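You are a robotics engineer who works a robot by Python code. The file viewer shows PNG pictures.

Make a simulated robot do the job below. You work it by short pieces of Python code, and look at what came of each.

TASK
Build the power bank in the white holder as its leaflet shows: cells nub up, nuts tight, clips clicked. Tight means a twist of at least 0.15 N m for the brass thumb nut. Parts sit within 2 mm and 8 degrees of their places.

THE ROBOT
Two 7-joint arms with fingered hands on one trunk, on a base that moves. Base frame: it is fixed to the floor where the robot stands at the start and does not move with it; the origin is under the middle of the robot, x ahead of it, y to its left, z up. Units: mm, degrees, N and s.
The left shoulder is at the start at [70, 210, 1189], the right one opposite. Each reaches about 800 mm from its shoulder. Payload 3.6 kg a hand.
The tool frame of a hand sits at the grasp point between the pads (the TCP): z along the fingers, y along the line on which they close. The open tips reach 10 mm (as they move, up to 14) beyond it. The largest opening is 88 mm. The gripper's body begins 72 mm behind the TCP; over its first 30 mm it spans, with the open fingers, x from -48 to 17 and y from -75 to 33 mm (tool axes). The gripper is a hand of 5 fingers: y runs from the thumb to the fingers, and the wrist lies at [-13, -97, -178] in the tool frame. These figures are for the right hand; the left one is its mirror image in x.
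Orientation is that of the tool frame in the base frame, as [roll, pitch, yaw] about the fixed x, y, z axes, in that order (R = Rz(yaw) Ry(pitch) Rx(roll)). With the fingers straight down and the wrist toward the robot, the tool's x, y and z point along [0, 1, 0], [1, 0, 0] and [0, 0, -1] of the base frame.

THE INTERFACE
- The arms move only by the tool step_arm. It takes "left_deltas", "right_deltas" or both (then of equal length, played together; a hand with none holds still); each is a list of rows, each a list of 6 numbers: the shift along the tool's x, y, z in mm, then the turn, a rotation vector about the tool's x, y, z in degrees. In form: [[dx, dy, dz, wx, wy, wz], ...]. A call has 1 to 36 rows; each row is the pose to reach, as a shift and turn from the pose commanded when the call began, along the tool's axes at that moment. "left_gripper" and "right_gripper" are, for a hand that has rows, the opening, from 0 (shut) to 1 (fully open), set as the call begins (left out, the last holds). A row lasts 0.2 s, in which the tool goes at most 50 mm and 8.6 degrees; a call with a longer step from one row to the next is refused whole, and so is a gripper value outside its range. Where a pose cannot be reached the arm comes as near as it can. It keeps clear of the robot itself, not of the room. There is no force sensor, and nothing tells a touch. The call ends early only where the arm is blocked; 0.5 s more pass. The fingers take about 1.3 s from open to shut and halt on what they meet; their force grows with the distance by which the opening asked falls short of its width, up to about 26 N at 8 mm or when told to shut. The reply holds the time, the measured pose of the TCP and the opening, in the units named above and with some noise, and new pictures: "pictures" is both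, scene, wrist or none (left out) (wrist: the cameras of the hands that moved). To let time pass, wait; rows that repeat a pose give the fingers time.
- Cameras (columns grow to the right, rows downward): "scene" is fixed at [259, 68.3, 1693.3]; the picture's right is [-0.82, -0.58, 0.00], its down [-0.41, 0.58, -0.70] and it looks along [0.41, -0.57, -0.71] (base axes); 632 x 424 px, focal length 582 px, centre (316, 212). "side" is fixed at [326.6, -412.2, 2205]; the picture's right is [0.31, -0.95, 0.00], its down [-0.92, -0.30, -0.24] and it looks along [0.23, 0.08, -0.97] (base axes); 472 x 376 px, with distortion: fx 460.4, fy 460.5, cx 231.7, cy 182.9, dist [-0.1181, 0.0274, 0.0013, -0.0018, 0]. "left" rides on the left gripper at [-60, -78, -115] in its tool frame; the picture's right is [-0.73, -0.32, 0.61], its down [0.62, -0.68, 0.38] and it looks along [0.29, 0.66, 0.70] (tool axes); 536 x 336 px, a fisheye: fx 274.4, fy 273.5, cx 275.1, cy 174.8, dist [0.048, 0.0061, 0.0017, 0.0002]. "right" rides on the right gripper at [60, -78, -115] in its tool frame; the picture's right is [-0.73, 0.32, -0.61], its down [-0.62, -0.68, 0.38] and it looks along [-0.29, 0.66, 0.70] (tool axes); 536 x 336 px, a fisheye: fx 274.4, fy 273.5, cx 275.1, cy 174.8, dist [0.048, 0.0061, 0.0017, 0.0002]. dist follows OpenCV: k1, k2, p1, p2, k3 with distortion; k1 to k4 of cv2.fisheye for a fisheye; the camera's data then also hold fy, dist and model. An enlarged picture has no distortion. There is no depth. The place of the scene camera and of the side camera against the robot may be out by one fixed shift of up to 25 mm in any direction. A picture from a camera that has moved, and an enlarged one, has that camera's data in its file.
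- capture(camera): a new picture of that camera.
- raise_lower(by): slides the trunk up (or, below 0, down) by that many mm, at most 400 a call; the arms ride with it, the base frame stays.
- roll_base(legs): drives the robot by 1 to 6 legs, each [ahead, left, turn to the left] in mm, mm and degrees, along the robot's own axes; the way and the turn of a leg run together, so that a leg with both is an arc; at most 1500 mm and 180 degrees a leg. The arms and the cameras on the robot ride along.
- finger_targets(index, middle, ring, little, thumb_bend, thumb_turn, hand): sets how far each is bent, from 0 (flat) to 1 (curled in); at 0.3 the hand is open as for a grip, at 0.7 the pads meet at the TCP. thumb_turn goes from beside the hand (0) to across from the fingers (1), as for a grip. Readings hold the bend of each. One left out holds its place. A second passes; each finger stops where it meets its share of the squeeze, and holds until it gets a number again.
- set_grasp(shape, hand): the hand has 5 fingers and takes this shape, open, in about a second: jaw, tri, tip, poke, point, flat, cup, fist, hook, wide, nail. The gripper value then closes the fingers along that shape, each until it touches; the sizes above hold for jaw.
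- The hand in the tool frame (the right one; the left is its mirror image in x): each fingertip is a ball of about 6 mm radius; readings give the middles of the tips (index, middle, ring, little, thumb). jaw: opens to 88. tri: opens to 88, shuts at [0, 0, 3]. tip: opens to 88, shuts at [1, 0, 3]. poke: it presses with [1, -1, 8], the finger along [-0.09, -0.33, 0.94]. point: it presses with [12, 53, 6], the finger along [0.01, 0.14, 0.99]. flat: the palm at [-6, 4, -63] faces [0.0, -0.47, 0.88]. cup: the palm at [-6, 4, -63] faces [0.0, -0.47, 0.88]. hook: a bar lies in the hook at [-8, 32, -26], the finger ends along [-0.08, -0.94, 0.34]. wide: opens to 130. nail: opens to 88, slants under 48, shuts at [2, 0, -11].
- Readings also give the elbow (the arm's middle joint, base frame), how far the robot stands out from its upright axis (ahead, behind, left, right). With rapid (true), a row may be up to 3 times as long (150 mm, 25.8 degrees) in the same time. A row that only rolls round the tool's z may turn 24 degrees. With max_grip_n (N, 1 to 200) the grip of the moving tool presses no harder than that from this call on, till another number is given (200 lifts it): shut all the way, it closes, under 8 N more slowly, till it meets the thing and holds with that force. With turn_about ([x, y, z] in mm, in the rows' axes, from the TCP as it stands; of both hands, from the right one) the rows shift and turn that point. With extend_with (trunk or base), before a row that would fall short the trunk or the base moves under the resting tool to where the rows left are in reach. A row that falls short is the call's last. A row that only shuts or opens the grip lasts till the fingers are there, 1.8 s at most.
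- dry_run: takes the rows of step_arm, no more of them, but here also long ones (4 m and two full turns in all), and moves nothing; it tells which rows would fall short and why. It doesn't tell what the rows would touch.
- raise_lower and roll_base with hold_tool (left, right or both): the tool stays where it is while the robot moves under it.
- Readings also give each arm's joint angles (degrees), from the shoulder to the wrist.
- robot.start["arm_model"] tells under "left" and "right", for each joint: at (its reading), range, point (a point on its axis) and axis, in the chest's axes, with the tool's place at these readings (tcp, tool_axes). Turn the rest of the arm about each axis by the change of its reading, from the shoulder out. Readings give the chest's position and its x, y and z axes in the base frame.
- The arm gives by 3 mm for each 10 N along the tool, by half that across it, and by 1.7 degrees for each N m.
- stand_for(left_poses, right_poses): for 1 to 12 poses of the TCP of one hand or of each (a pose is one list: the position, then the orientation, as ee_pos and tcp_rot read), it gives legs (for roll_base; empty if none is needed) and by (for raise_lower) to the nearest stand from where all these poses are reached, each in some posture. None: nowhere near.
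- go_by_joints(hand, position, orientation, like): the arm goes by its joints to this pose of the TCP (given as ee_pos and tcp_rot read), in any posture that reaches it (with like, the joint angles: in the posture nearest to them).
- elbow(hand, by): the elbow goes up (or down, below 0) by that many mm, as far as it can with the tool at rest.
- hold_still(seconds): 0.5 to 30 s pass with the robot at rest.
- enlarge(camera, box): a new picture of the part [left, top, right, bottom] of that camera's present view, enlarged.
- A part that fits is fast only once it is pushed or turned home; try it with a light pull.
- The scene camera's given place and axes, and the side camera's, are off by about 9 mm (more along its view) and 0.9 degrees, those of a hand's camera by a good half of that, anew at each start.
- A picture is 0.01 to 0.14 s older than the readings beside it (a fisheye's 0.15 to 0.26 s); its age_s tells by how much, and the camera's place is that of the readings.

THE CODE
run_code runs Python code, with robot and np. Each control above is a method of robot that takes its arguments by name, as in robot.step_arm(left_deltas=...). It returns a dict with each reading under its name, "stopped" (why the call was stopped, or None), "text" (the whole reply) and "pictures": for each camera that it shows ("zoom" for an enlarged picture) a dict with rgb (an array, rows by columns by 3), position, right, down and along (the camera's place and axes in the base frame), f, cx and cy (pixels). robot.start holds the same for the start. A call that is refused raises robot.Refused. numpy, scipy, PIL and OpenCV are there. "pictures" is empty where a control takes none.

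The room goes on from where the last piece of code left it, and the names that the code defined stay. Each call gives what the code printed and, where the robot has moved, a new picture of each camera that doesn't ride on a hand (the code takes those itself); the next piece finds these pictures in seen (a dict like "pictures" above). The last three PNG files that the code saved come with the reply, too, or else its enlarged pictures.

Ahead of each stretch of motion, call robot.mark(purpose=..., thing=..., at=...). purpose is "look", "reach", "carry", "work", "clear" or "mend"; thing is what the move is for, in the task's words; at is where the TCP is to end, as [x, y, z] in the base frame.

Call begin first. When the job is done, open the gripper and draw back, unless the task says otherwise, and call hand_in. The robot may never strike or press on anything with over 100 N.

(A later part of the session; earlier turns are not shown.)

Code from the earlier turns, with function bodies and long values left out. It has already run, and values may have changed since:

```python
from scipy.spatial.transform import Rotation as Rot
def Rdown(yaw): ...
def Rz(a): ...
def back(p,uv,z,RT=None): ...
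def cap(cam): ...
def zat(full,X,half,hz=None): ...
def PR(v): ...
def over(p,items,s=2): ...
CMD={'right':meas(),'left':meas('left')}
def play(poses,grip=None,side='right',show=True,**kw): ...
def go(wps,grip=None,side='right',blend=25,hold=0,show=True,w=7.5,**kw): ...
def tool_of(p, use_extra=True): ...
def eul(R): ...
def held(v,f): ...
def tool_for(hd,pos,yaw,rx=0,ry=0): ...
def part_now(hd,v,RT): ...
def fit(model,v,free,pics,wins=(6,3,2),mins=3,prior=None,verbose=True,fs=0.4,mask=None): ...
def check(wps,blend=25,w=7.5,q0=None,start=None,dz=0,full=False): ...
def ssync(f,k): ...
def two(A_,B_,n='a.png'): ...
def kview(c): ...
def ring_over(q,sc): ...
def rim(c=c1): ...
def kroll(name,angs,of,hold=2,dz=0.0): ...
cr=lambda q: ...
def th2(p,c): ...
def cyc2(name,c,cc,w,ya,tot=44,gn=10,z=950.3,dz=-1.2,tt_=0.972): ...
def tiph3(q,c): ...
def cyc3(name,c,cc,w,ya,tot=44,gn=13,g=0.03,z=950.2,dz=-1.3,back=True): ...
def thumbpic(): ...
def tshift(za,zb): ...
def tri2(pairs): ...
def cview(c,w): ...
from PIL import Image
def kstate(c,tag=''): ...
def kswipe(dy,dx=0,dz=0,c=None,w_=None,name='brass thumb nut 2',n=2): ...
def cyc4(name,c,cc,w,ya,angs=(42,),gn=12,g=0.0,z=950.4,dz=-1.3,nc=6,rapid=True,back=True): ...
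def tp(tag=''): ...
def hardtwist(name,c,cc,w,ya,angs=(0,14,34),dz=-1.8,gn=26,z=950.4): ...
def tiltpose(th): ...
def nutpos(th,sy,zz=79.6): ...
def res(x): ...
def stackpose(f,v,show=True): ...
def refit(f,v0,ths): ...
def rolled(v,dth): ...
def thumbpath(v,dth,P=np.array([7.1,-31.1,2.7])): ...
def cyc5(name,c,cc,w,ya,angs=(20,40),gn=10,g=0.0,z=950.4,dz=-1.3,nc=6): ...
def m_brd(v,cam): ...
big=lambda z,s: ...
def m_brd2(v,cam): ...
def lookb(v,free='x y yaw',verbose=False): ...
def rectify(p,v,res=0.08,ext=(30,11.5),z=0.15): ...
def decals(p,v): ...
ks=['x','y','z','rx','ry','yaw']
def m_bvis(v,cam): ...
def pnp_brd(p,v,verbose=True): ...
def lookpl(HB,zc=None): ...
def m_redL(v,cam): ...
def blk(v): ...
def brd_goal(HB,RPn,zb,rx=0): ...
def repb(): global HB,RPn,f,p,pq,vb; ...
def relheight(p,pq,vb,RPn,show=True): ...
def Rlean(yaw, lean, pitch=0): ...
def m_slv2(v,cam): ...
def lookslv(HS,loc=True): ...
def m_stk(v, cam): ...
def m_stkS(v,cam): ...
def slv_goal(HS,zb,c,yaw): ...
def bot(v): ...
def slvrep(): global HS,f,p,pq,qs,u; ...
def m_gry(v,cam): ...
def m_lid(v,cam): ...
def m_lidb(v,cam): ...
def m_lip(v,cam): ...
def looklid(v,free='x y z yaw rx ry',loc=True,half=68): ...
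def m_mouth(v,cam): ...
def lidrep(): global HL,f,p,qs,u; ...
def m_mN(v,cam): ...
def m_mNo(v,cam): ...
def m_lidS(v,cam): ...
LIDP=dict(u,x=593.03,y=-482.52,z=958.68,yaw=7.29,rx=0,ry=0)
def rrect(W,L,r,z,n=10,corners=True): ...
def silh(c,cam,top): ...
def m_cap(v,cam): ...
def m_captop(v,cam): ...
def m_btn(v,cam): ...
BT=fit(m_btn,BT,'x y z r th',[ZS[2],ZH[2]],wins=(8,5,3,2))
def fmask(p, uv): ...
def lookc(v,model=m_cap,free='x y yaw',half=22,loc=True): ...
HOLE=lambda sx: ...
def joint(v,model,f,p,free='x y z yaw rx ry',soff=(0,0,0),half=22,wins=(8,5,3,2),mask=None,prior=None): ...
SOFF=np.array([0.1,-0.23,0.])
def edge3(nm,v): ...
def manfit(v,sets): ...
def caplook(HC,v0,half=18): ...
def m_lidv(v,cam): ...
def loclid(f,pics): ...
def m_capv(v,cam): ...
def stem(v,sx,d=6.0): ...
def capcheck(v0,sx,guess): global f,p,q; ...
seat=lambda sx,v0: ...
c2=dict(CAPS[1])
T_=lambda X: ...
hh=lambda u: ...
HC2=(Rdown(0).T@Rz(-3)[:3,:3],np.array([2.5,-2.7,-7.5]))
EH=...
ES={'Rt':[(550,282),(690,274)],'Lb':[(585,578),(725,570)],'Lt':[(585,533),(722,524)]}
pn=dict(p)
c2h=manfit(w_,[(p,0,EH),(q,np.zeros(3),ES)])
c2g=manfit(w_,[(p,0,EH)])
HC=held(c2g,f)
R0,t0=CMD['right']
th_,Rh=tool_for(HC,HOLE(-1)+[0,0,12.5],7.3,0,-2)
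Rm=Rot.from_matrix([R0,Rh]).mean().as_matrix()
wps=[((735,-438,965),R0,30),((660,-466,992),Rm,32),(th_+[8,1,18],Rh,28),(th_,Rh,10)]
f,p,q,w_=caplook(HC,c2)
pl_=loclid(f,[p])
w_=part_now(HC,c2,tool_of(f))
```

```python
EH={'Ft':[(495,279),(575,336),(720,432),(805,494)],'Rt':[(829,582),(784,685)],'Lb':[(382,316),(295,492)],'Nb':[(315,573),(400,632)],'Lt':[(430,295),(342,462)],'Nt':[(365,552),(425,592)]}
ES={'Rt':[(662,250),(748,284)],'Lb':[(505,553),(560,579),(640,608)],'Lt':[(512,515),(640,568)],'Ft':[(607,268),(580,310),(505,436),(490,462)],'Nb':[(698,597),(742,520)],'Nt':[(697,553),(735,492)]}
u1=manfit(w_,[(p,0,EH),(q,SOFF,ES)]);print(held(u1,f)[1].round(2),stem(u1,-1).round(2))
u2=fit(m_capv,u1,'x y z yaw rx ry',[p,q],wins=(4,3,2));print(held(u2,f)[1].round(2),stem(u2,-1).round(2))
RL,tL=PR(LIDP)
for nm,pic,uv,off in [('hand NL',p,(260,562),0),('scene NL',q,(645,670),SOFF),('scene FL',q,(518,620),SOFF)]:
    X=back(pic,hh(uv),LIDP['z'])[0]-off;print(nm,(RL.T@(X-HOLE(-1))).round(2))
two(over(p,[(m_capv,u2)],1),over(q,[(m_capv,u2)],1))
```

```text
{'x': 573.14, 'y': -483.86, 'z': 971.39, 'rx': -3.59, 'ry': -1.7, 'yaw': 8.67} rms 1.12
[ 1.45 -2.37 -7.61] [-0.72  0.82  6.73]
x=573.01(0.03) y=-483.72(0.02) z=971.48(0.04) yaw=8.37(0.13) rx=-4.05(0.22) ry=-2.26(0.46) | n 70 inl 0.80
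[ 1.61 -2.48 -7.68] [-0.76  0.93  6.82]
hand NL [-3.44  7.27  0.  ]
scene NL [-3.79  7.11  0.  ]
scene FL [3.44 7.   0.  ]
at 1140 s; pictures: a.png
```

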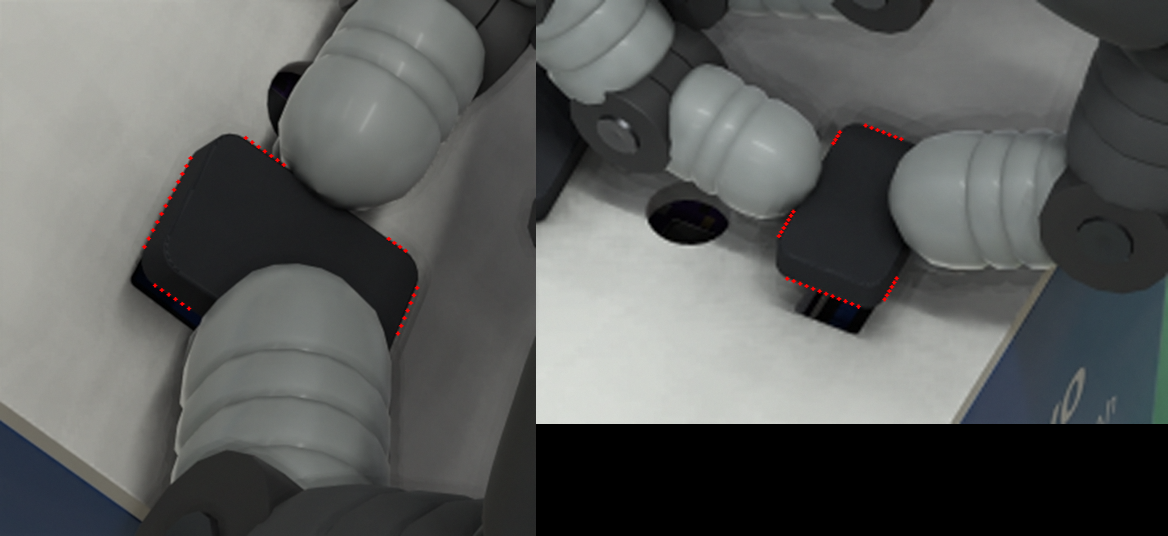

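```python
uu={k:(u1[k]+u2[k])/2 for k in ks};c2h=dict(c2,**uu);HC=held(c2h,f);ssync(f,0.8)
t1,R1=tool_for(HC,HOLE(-1)+[0,0,7.6],7.3,0,-1);print(t1,eul(R1))
go([(t1,R1,3)],hold=3);tp()
f,p,q,w_=caplook(HC,c2);pl_=loclid(f,[p]);w_=part_now(HC,c2,tool_of(f))
u2=fit(m_capv,w_,'x y z yaw rx ry',[p,q],wins=(8,5,3,2));print(held(u2,f)[1].round(2),stem(u2,-1).round(2),'pred',stem(w_,-1).round(2))
two(over(p,[(m_capv,u2)],1),over(q,[(m_capv,u2)],1))
```

```text
arm err [-0.58  1.02  0.13]
[ 575.94 -485.33  958.32] [-174.64   -6.65   96.94]
t 1141.6 stop None pos [577.4, -486.6, 957.1] rot [-174.9, -6.4, 97.0] open 6.9 q [73.7, 117.2, -96.2, 122.6, 84.0, -36.1, 13.5] elbow [231.6, -581.7, 1251.2] chest z 1222.2
   off cmd [ 1.46 -1.27 -1.22] [-0.22 -0.28  0.03]
 1141.6 open 6.9 [4.0, 7.8, -10.4] [-7.0, -1.5, -49.0] [3.2, -11.5, -12.2] [0.74, 1.0, 1.0, 1.0, 0.5, 1.0] dz -1.2
screws 3 arm err [ 0.1  -0.84 -0.83] expected {'x': np.float64(574.26), 'y': np.float64(-485.75), 'z': np.float64(965.44), 'rx': np.float64(-0.14), 'ry': np.float64(-1.18), 'yaw': np.float64(7.22)}
located n 62 inl 1.00 tool [ 576.04 -486.13  957.56] [-174.74   -6.39   96.89] vs reading [-1.36  0.47  0.46]
scene off [ 0.12 -0.22  0.  ]
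x=575.35(0.04) y=-486.21(0.04) z=963.33(0.10) yaw=4.33(0.18) rx=-0.76(0.26) ry=-5.99(1.18) | n 44 inl 0.70
[ 0.64 -1.22 -5.65] [ 1.62 -1.53 -1.32] pred [ 0.1  -0.8   0.83]
at 1142 s; pictures: scene, side, a.png
```

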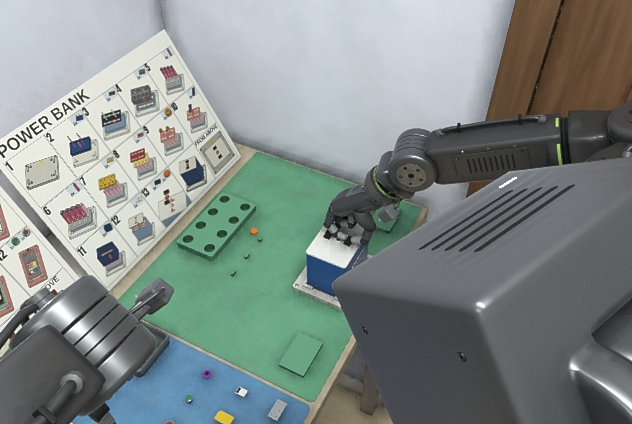

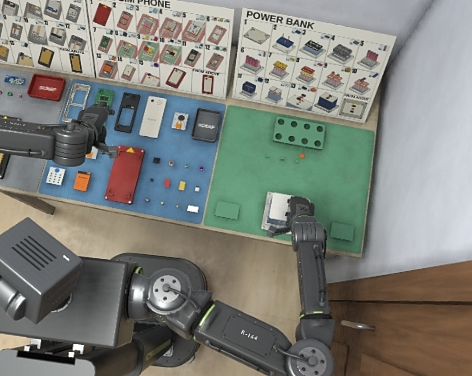

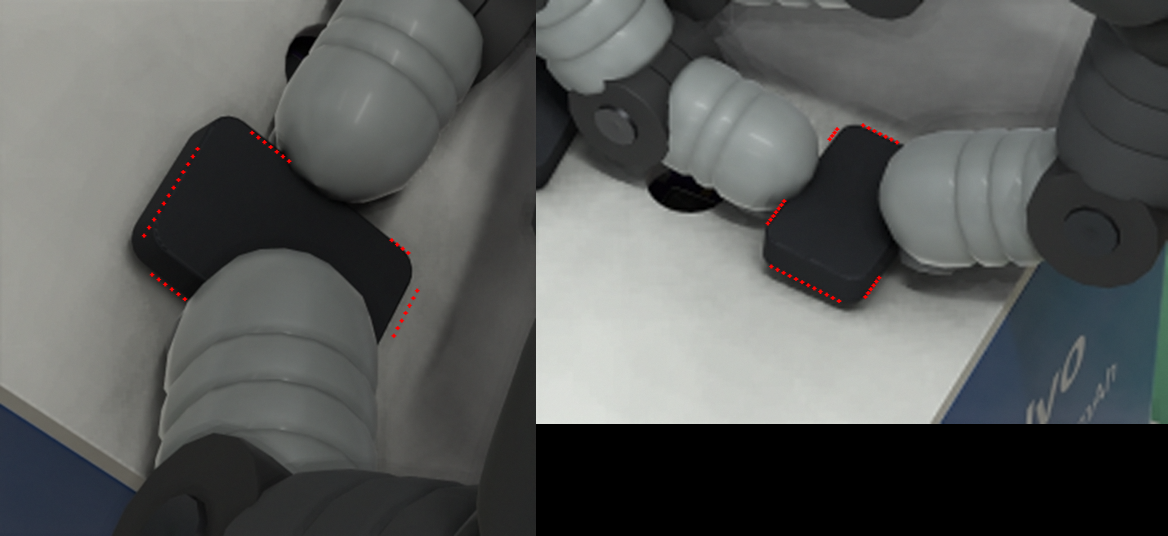

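```python
Image.fromarray(over(p,[],2)).save('a.png');Image.fromarray(over(q,[],2)).save('b.png')
```

```text
at 1142 s; pictures: a.png, b.png
```

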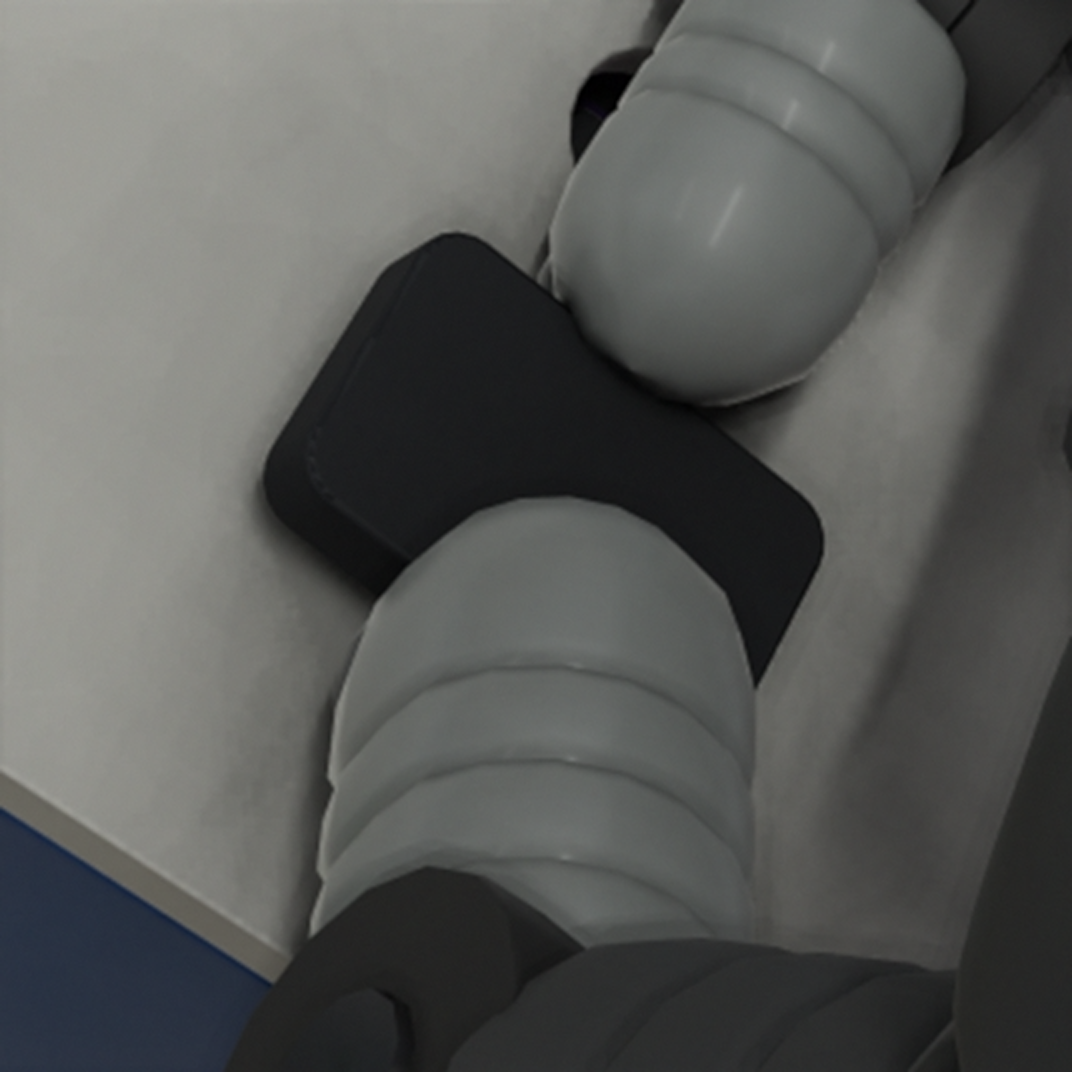

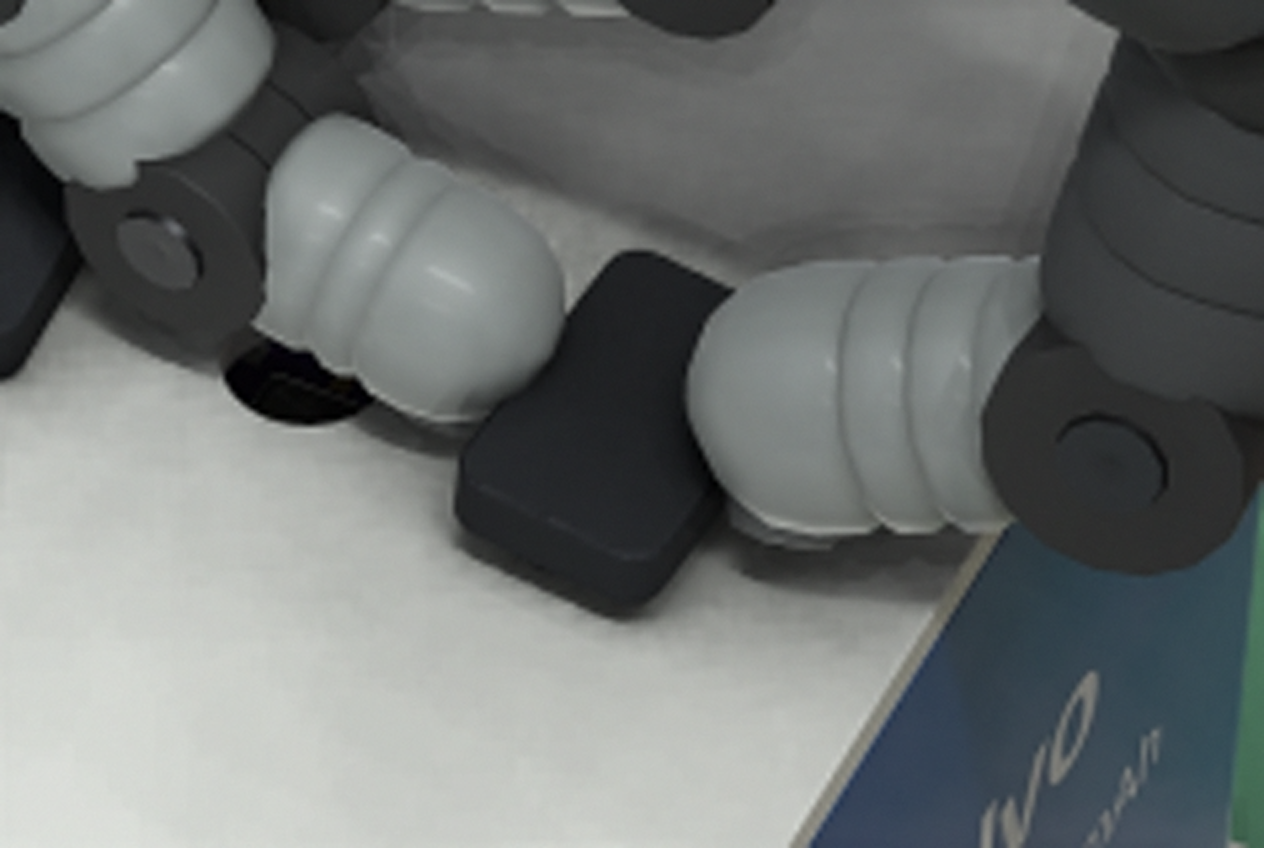

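```python
EH={'Ft':[(492,246),(555,297),(712,423),(795,490)],'Rt':[(815,572),(760,675)],'Lb':[(375,284),(277,445)],'Nb':[(292,533),(372,600)],'Lt':[(420,262),(320,420)],'Nt':[(340,508),(405,557)]}
ES={'Rt':[(660,254),(728,287)],'Lb':[(480,548),(540,583),(595,612)],'Lt':[(485,488),(600,550)],'Ft':[(607,268),(570,316),(490,416),(465,446)],'Nb':[(660,592),(718,520)],'Nt':[(660,541),(710,478)]}
u1=manfit(w_,[(p,0,EH),(q,SOFF,ES)]);print(held(u1,f)[1].round(2),stem(u1,-1).round(2))
u2=fit(m_capv,u1,'x y z yaw rx ry',[p,q],wins=(4,3,2));print(held(u2,f)[1].round(2),stem(u2,-1).round(2))
two(over(p,[(m_capv,u2)],1),over(q,[(m_capv,u2)],1))
```

```text
{'x': 574.7, 'y': -485.0, 'z': 964.78, 'rx': -0.57, 'ry': -0.8, 'yaw': 2.93} rms 2.42
[ 2.09 -1.84 -6.89] [ 0.58 -0.2   0.1 ]
x=574.46(0.03) y=-484.84(0.02) z=965.17(0.06) yaw=3.36(0.12) rx=-0.02(0.20) ry=-2.49(0.50) | n 63 inl 0.95
[ 2.31 -2.09 -7.24] [0.54 0.03 0.49]
at 1142 s; pictures: a.png
```

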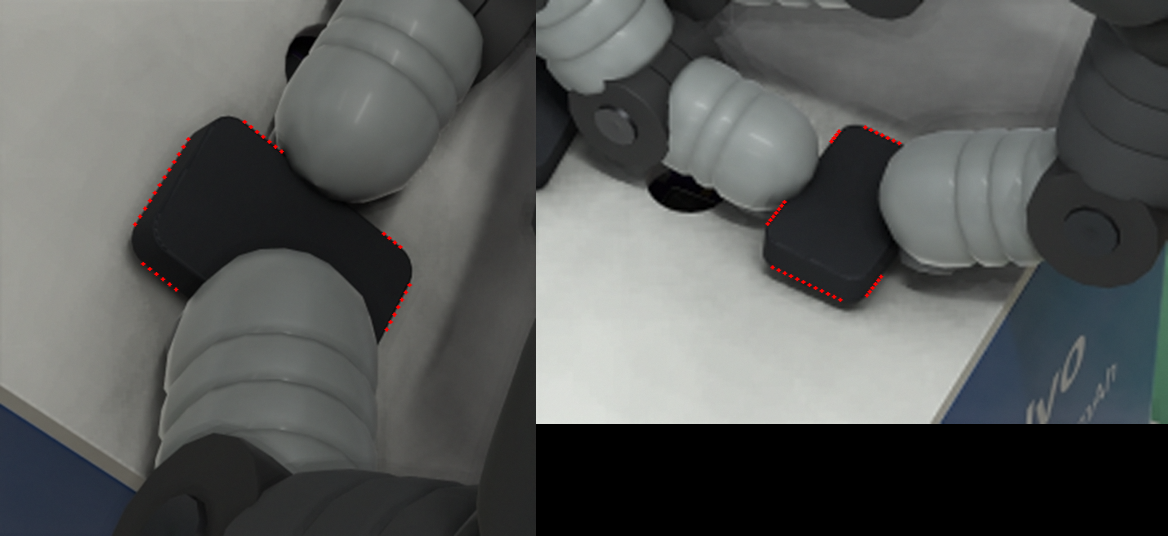

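```python
R0,t0=CMD['right'];cc=np.array([u2['x'],u2['y'],u2['z']]);dR=Rz(4.0)[:3,:3];ta=tool_of(f)[1]
t1=t0+(dR@(ta-cc)-(ta-cc))+RL@[-0.55,0.05,0];R1=dR@R0
robot.mark(purpose='work',thing='second cap: press into the near hole',at=[576,-486,954])
play([(R1,t1),(R1,t1),(R1,t1+[0,0,-1.5]),(R1,t1+[0,0,-3]),(R1,t1+[0,0,-3]),(R1,t1+[0,0,-3])]);tp()
c2s=capcheck(c2,-1,dict(seat(-1,c2),z=963.2))
```

```text
t 1142.9 stop None pos [576.2, -486.6, 956.8] rot [-174.7, -6.5, 100.6] open 7.3 q [74.6, 116.8, -96.5, 121.2, 88.9, -36.7, 5.8] elbow [232.9, -583.2, 1247.9] chest z 1220.4
   off cmd [ 0.72 -1.36  1.48] [-0.14 -0.08 -0.35]
 1142.9 open 7.3 [2.9, 8.1, -11.4] [-7.0, -1.5, -49.0] [3.6, -13.2, -11.9] [0.74, 1.0, 1.0, 1.0, 0.5, 1.0] dz 1.5
located n 60 inl 0.95 tool [ 575.86 -485.81  956.49] [-174.65   -6.52  100.58] vs reading [-0.34  0.79 -0.31]
scene off [ 0.09 -0.2   0.  ]
x=574.60(0.03) y=-484.66(0.02) z=963.39(0.04) yaw=6.02(0.15) rx=-4.65(0.21) ry=-0.82(0.53) | n 65 inl 0.78
cap top rel hole [0.44 0.21 4.71] in tool [ 2.14 -1.65 -6.58] arm err [ 0.38 -0.58  1.17]
at 1143 s; pictures: scene, side, a.png
```

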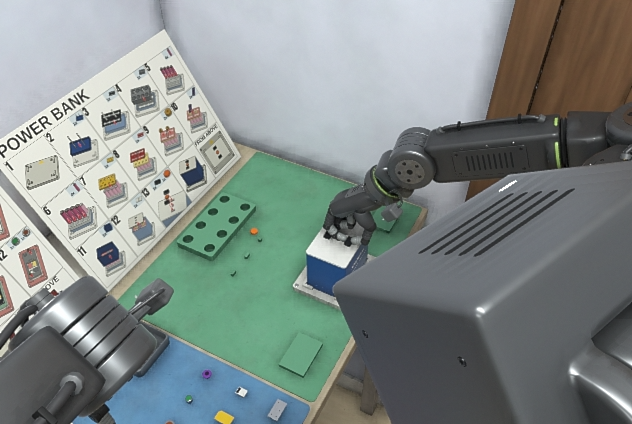

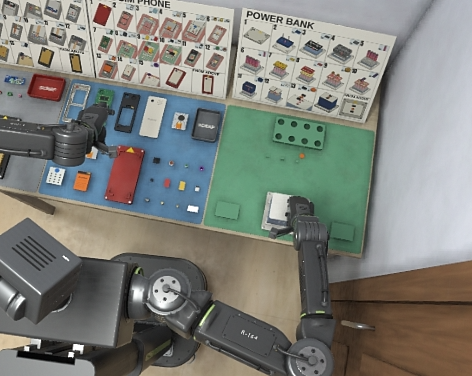

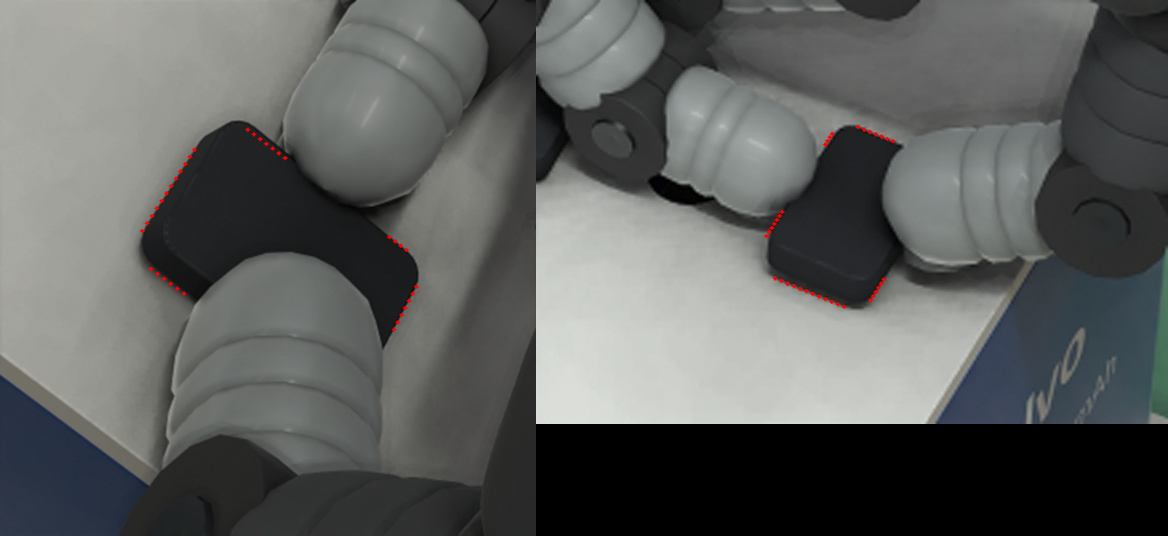

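```python
R0,t0=CMD['right'];t1=t0+RL@[-0.4,0,0]
play([(R0,t1+[0,0,-1.5]),(R0,t1+[0,0,-3]),(R0,t1+[0,0,-3]),(R0,t1+[0,0,-3])]);tp()
c2s=capcheck(c2,-1,dict(seat(-1,c2),z=963.2))
Image.fromarray(over(q,[],2)).save('b.png')
```

```text
t 1143.8 stop None pos [575.5, -485.9, 956.3] rot [-174.9, -6.5, 100.7] open 8.5 q [74.5, 116.7, -96.8, 121.0, 88.8, -36.3, 5.8] elbow [235.7, -584.0, 1249.0] chest z 1220.4
   off cmd [ 0.42 -0.61  3.98] [-0.1  -0.28 -0.27]
 1143.8 open 8.5 [2.9, 8.1, -11.4] [-7.0, -1.5, -49.0] [3.6, -13.2, -11.9] [0.75, 1.0, 1.0, 1.0, 0.5, 1.0] dz 4.0
located n 59 inl 0.98 tool [ 576.06 -485.78  954.61] [-174.79   -6.48  100.56] vs reading [ 0.56  0.12 -1.69]
scene off [ 0.06 -0.24  0.  ]
x=574.36(0.03) y=-484.75(0.02) z=963.06(0.04) yaw=6.90(0.12) rx=-1.18(0.18) ry=-0.65(0.48) | n 67 inl 0.81
cap top rel hole [0.19 0.15 4.38] in tool [ 2.26 -2.23 -8.08] arm err [ 0.98 -0.49  2.28]
at 1144 s; pictures: scene, side, a.png, b.png
```

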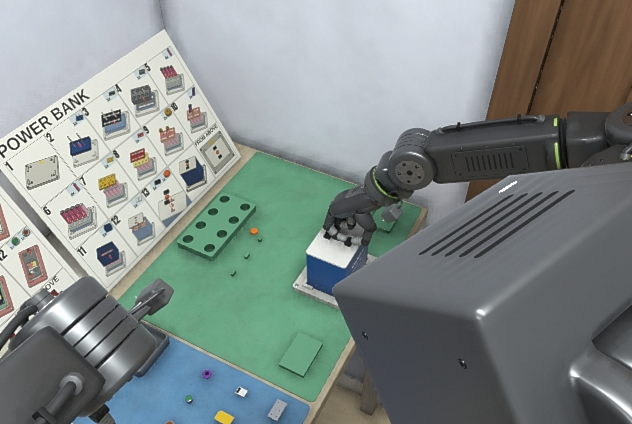

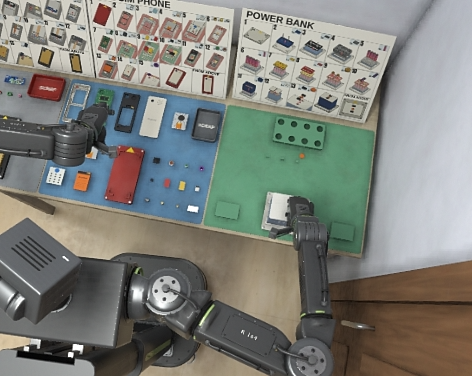

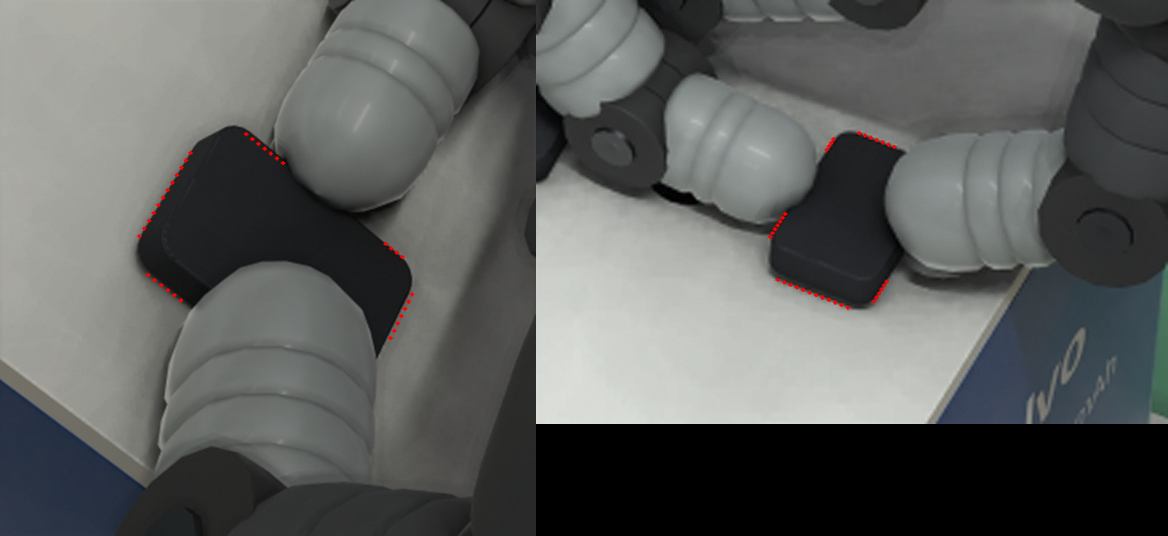

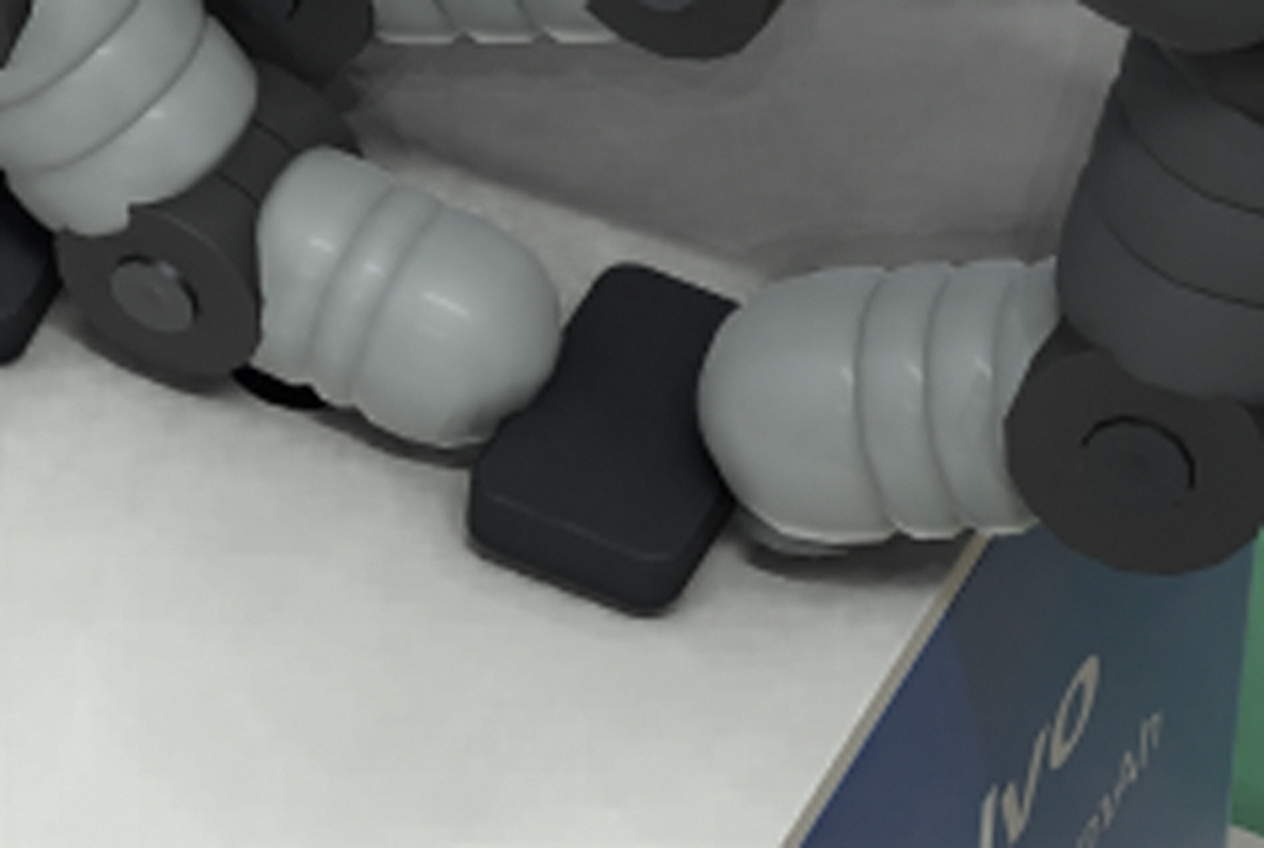

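```python
R0,t0=CMD['right'];t1=t0+RL@[-0.2,0,0]
play([(R0,t1+[0,0,-1.5]),(R0,t1+[0,0,-3]),(R0,t1+[0,0,-3]),(R0,t1+[0,0,-3])],grip=0,max_grip_n=8);tp()
c2s=capcheck(c2,-1,dict(seat(-1,c2),z=963.0))
Image.fromarray(over(q,[],2)).save('b.png')
```

```text
t 1144.7 stop None pos [575.7, -485.6, 954.8] rot [-175.1, -6.5, 100.7] open 8.6 q [74.4, 116.5, -97.0, 120.9, 88.5, -35.9, 6.0] elbow [235.7, -584.0, 1249.0] chest z 1220.0
   off cmd [ 0.82 -0.29  5.48] [-0.06 -0.47 -0.29]
 1144.7 open 8.6 [2.9, 8.1, -11.4] [-7.0, -1.5, -49.0] [1.2, -12.7, -10.9] [0.75, 1.0, 1.0, 1.0, 0.5, 1.0] dz 5.5
located n 61 inl 0.95 tool [ 575.99 -485.37  953.66] [-174.93   -6.5   100.62] vs reading [ 0.29  0.23 -1.14]
scene off [ 0.07 -0.13  0.  ]
x=573.97(0.03) y=-484.83(0.02) z=962.75(0.05) yaw=9.04(0.12) rx=0.58(0.20) ry=-1.33(0.45) | n 72 inl 0.82
cap top rel hole [-0.19  0.13  4.07] in tool [ 1.93 -2.67 -8.73] arm err [ 1.11 -0.05  4.33]
at 1145 s; pictures: scene, side, a.png, b.png
```

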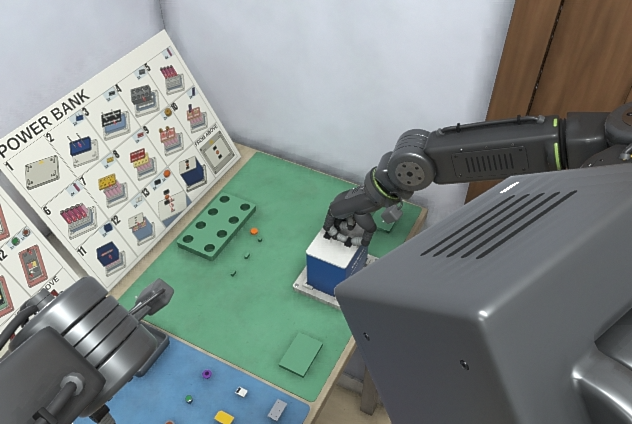

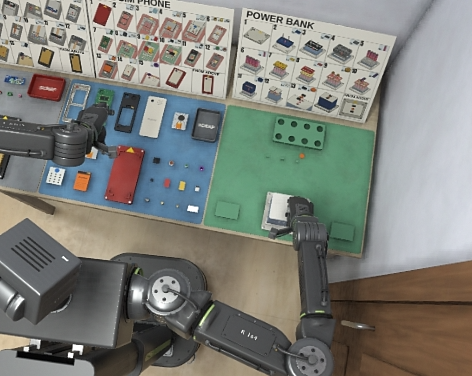

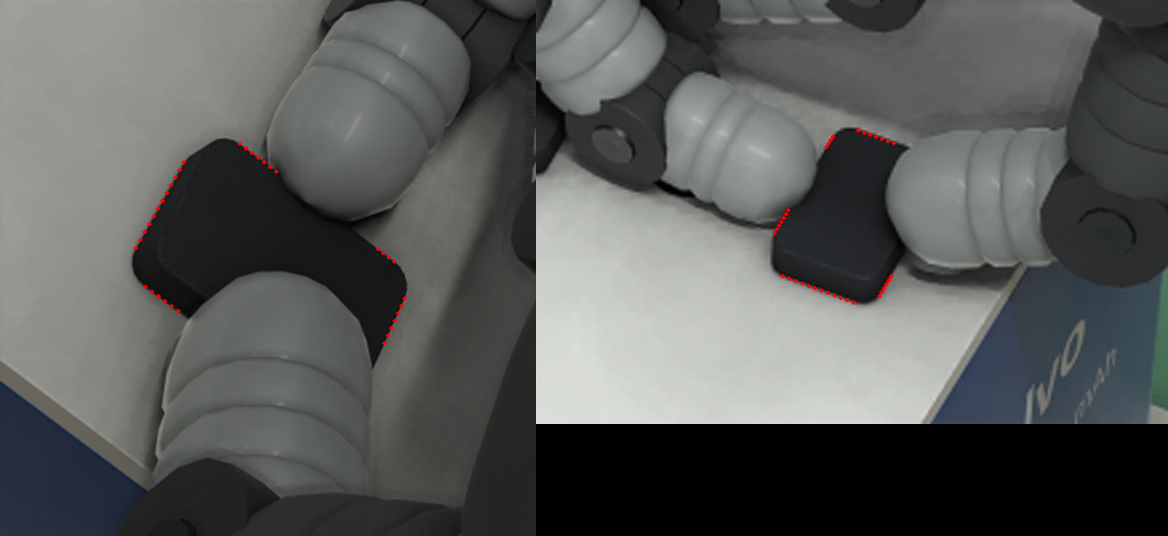

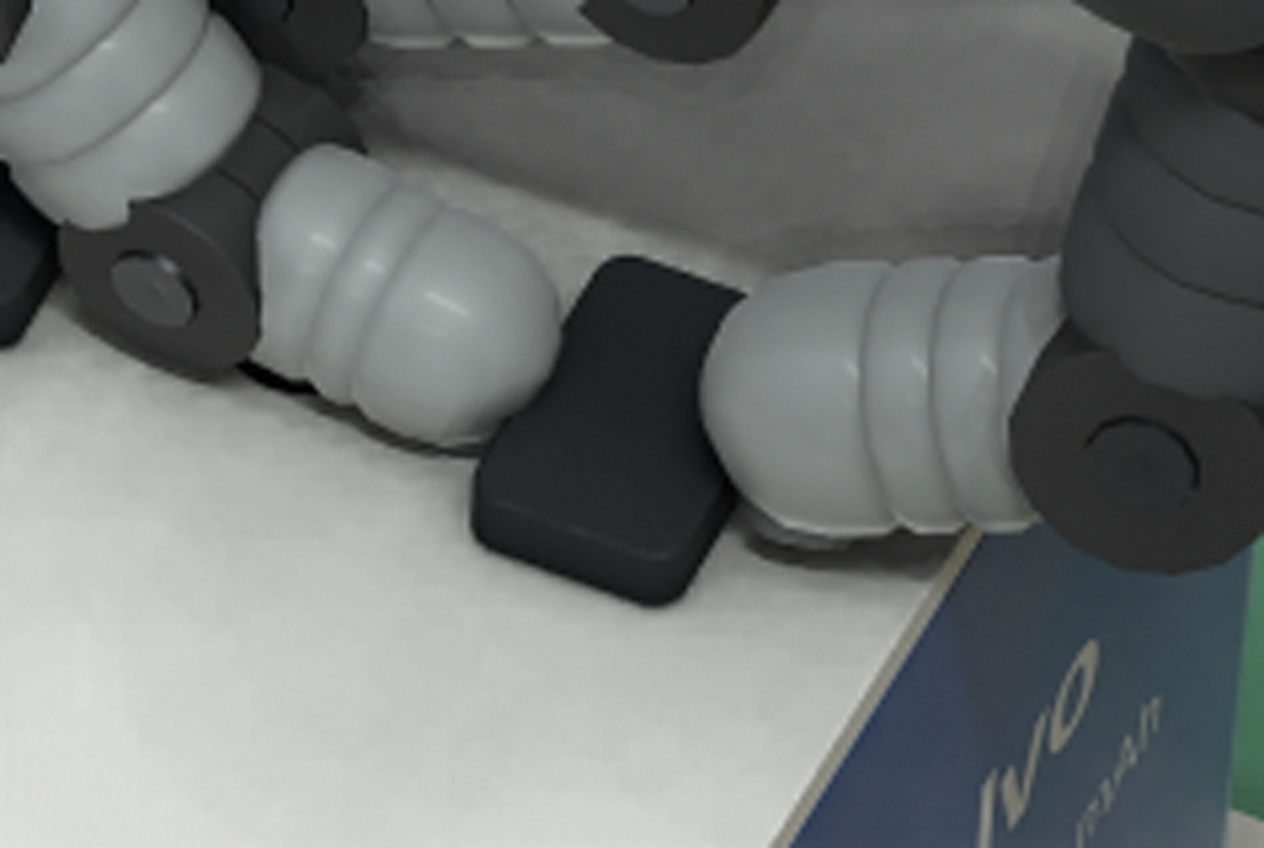

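```python
R0,t0=CMD['right']
robot.mark(purpose='work',thing='second cap: light pull',at=[576,-485,960])
play([(R0,t0+[0,0,d]) for d in (3,5.5,7.5,9.5,11.5,11.5,11.5)]);tp()
c2s=capcheck(c2,-1,dict(c2s))
Image.fromarray(over(q,[],2)).save('b.png')
```

```text
t 1146.7 stop None pos [576.1, -485.2, 960.6] rot [-174.7, -6.5, 100.6] open 0.3 q [74.4, 117.2, -95.5, 121.6, 89.2, -37.4, 5.9] elbow [232.5, -585.8, 1246.8] chest z 1221.4
   off cmd [ 1.22  0.11 -0.22] [-0.14 -0.08 -0.35]
 1146.7 open 0.3 [3.2, 3.3, -10.1] [-7.1, -2.1, -39.4] [2.0, -5.9, -11.1] [0.75, 0.93, 0.95, 0.96, 0.54, 1.0] dz -0.2
located n 63 inl 0.97 tool [ 575.88 -485.84  960.45] [-174.64   -6.51  100.56] vs reading [-0.22 -0.64 -0.15]
scene off [ 0.1  -0.22  0.  ]
x=574.15(0.06) y=-485.02(0.06) z=962.38(0.20) yaw=9.35(0.33) rx=2.08(1.23) ry=-2.52(0.66) | n 53 inl 0.92
cap top rel hole [-0.05 -0.08  3.7 ] in tool [ 1.34 -1.71 -1.64] arm err [ 1.   -0.53 -0.37]
at 1147 s; pictures: scene, side, a.png, b.png
```

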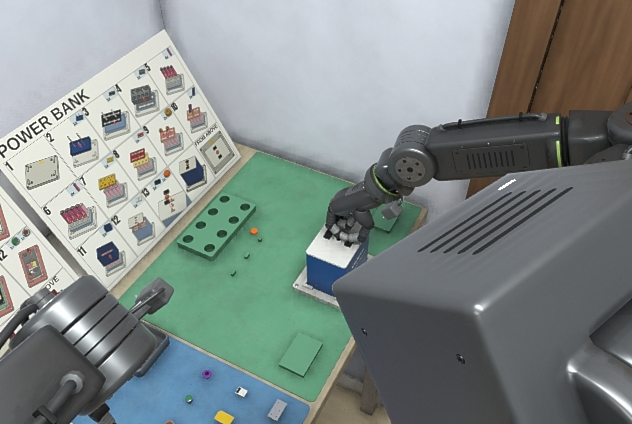

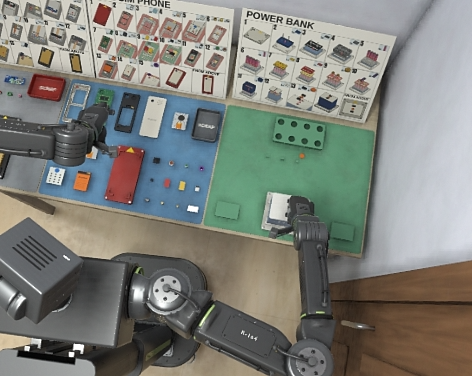

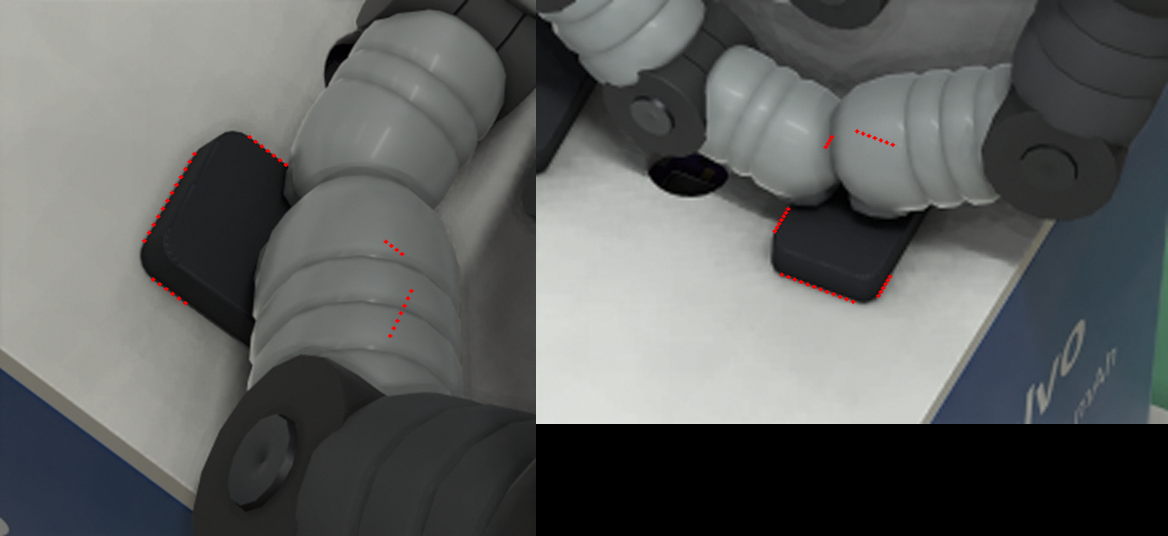

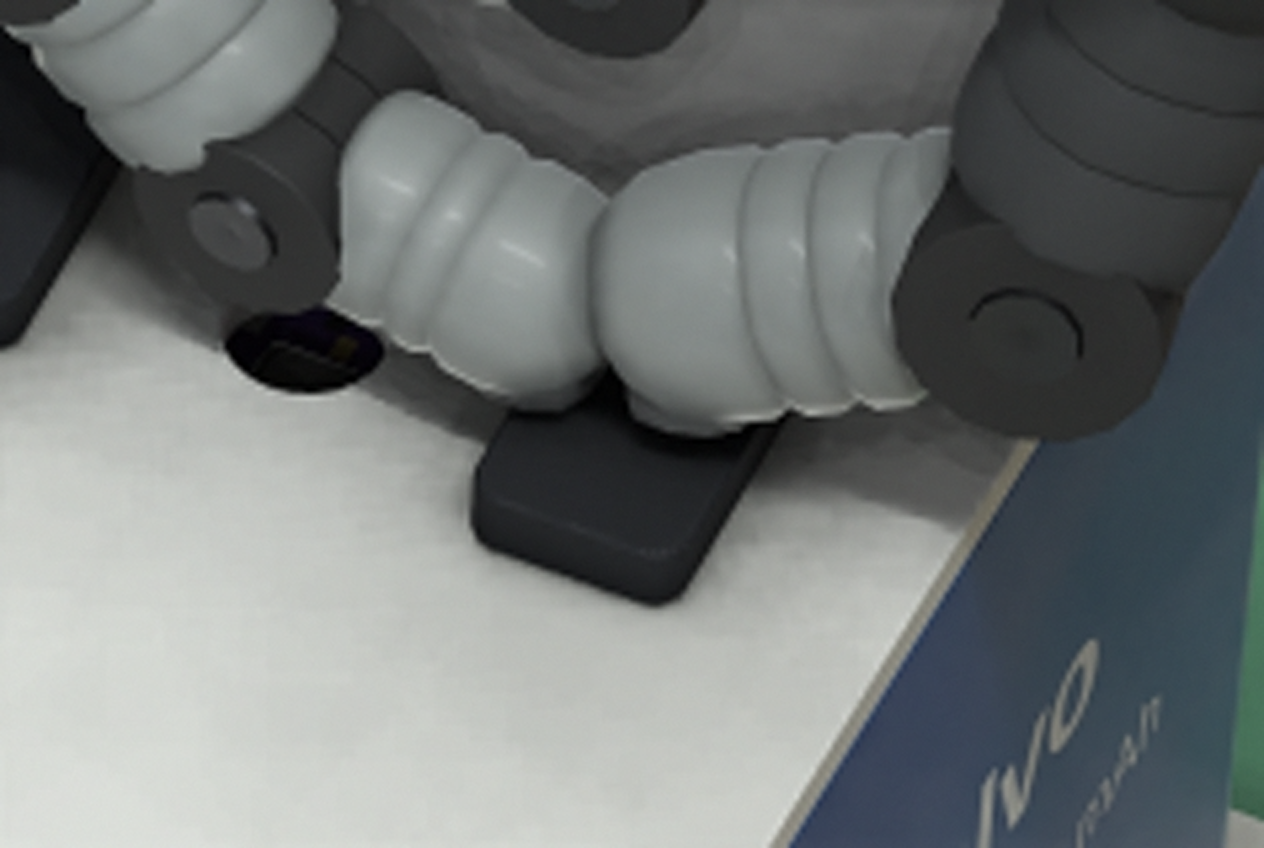

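```python
R0,t0=CMD['right']
for ys in (60,63,66,70):
    RB=Rdown(ys);TB=np.array([BT['x'],BT['y'],BT['z']+0.3])-RB@[2,-0.5,-7.4]
    wps=[(t0+[0,0,17],R0,12),((690,-484,975),Rdown(35),35),(TB+[-8,-2,55],RB,35),(TB+[0,0,12],RB,16),(TB,RB,6)]
    print(ys,TB.round(1));Q=check(wps)
    for ln in (-12,0):
        Q=check(wps+[(TB+[-30,0,105],RB,30),(HOLE(0)+[0,0,25],Rlean(68,ln),30),(HOLE(0)+[0,0,-5],Rlean(68,ln),10)])
```

```text
60 [ 781.7 -480.   860.8]
rows 14 min|q6| 37 max step 14 margin 21 err 0.0 end q [ 67.  62. -94.  43. 143. -58. -89.] elbow [ 484. -501. 1154.]
rows 25 min|q6| 37 max step 15 margin 9 err 0.0 end q [  81.   99. -100.   92.  132.  -68.  -74.] elbow [ 325. -585. 1219.]
rows 25 min|q6| 37 max step 15 margin 20 err 0.0 end q [  82.  105. -100.  101.  127.  -57.  -77.] elbow [ 291. -588. 1224.]
63 [ 781.7 -479.9  860.8]
rows 15 min|q6| 37 max step 13 margin 20 err 0.0 end q [ 67.  61. -94.  40. 143. -61. -93.] elbow [ 490. -494. 1151.]
rows 25 min|q6| 37 max step 14 margin 9 err 0.0 end q [  81.   99. -100.   92.  132.  -68.  -74.] elbow [ 325. -585. 1219.]
rows 25 min|q6| 37 max step 14 margin 18 err 0.0 end q [  82.  105. -100.  101.  127.  -57.  -77.] elbow [ 291. -588. 1224.]
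66 [ 781.7 -479.8  860.8]
rows 15 min|q6| 37 max step 13 margin 16 err 0.0 end q [ 67.  59. -94.  36. 143. -65. -96.] elbow [ 497. -486. 1148.]
rows 26 min|q6| 37 max step 14 margin 9 err 0.0 end q [  81.   99. -100.   92.  132.  -68.  -74.] elbow [ 325. -585. 1219.]
rows 26 min|q6| 37 max step 14 margin 16 err 0.0 end q [  81.  105. -100.  101.  127.  -57.  -77.] elbow [ 291. -588. 1224.]
70 [ 781.8 -479.6  860.8]
rows 15 min|q6| 37 max step 14 margin 11 err 0.0 end q [  67.   55.  -93.   30.  143.  -70. -101.] elbow [ 506. -474. 1143.]
rows 26 min|q6| 37 max step 14 margin 9 err 0.0 end q [  81.   99. -100.   92.  132.  -68.  -74.] elbow [ 325. -585. 1219.]
rows 26 min|q6| 37 max step 14 margin 11 err 0.0 end q [  82.  105. -100.  101.  127.  -57.  -77.] elbow [ 291. -588. 1224.]
at 1147 s; pictures: none, as the robot has not moved
```

```python
R0,t0=CMD['right'];RB=Rdown(64);TB=np.array([BT['x'],BT['y'],BT['z']+0.3])-RB@[2,-0.5,-7.4]
wps=[(t0+[0,0,17],R0,12),((690,-484,975),Rdown(38),35),(TB+[-8,-2,55],RB,35),(TB+[0,0,12],RB,16)]
robot.mark(purpose='reach',thing='orange button',at=[round(float(a),1) for a in TB])
go(wps,grip=0.22,hold=2,max_grip_n=6);tp()
f,p,u,h=lookc(BT,model=m_btn,free='x y')
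q=zat(cap('scene'),np.array([785,-470,872]),34,6)
two(over(p,[(m_btn,u)],1),over(q,[(m_btn,BT)],1))
```

```text
t 1149.8 stop None pos [782.5, -480.5, 872.8] rot [-179.8, 0.2, 153.9] open 19.6 q [68.8, 63.2, -93.7, 44.5, 140.4, -61.3, -90.6] elbow [481.7, -503.0, 1162.7] chest z 1221.6
   off cmd [ 0.78 -0.65  0.04] [-0.27 -0.09 -0.1 ]
 1149.8 open 19.6 [2.8, 15.7, -11.9] [-7.1, -2.1, -39.4] [1.9, -15.3, -12.0] [0.71, 0.93, 0.95, 0.96, 0.5, 1.0] dz 0.0
x=778.75(0.02) y=-478.94(0.02) | n 23 inl 0.96
screws 1 in tool [ 4.04 -0.23  5.57] yaw rel -64.0 arm err [ 0.76 -0.63  0.68]
at 1150 s; pictures: scene, side, a.png
```

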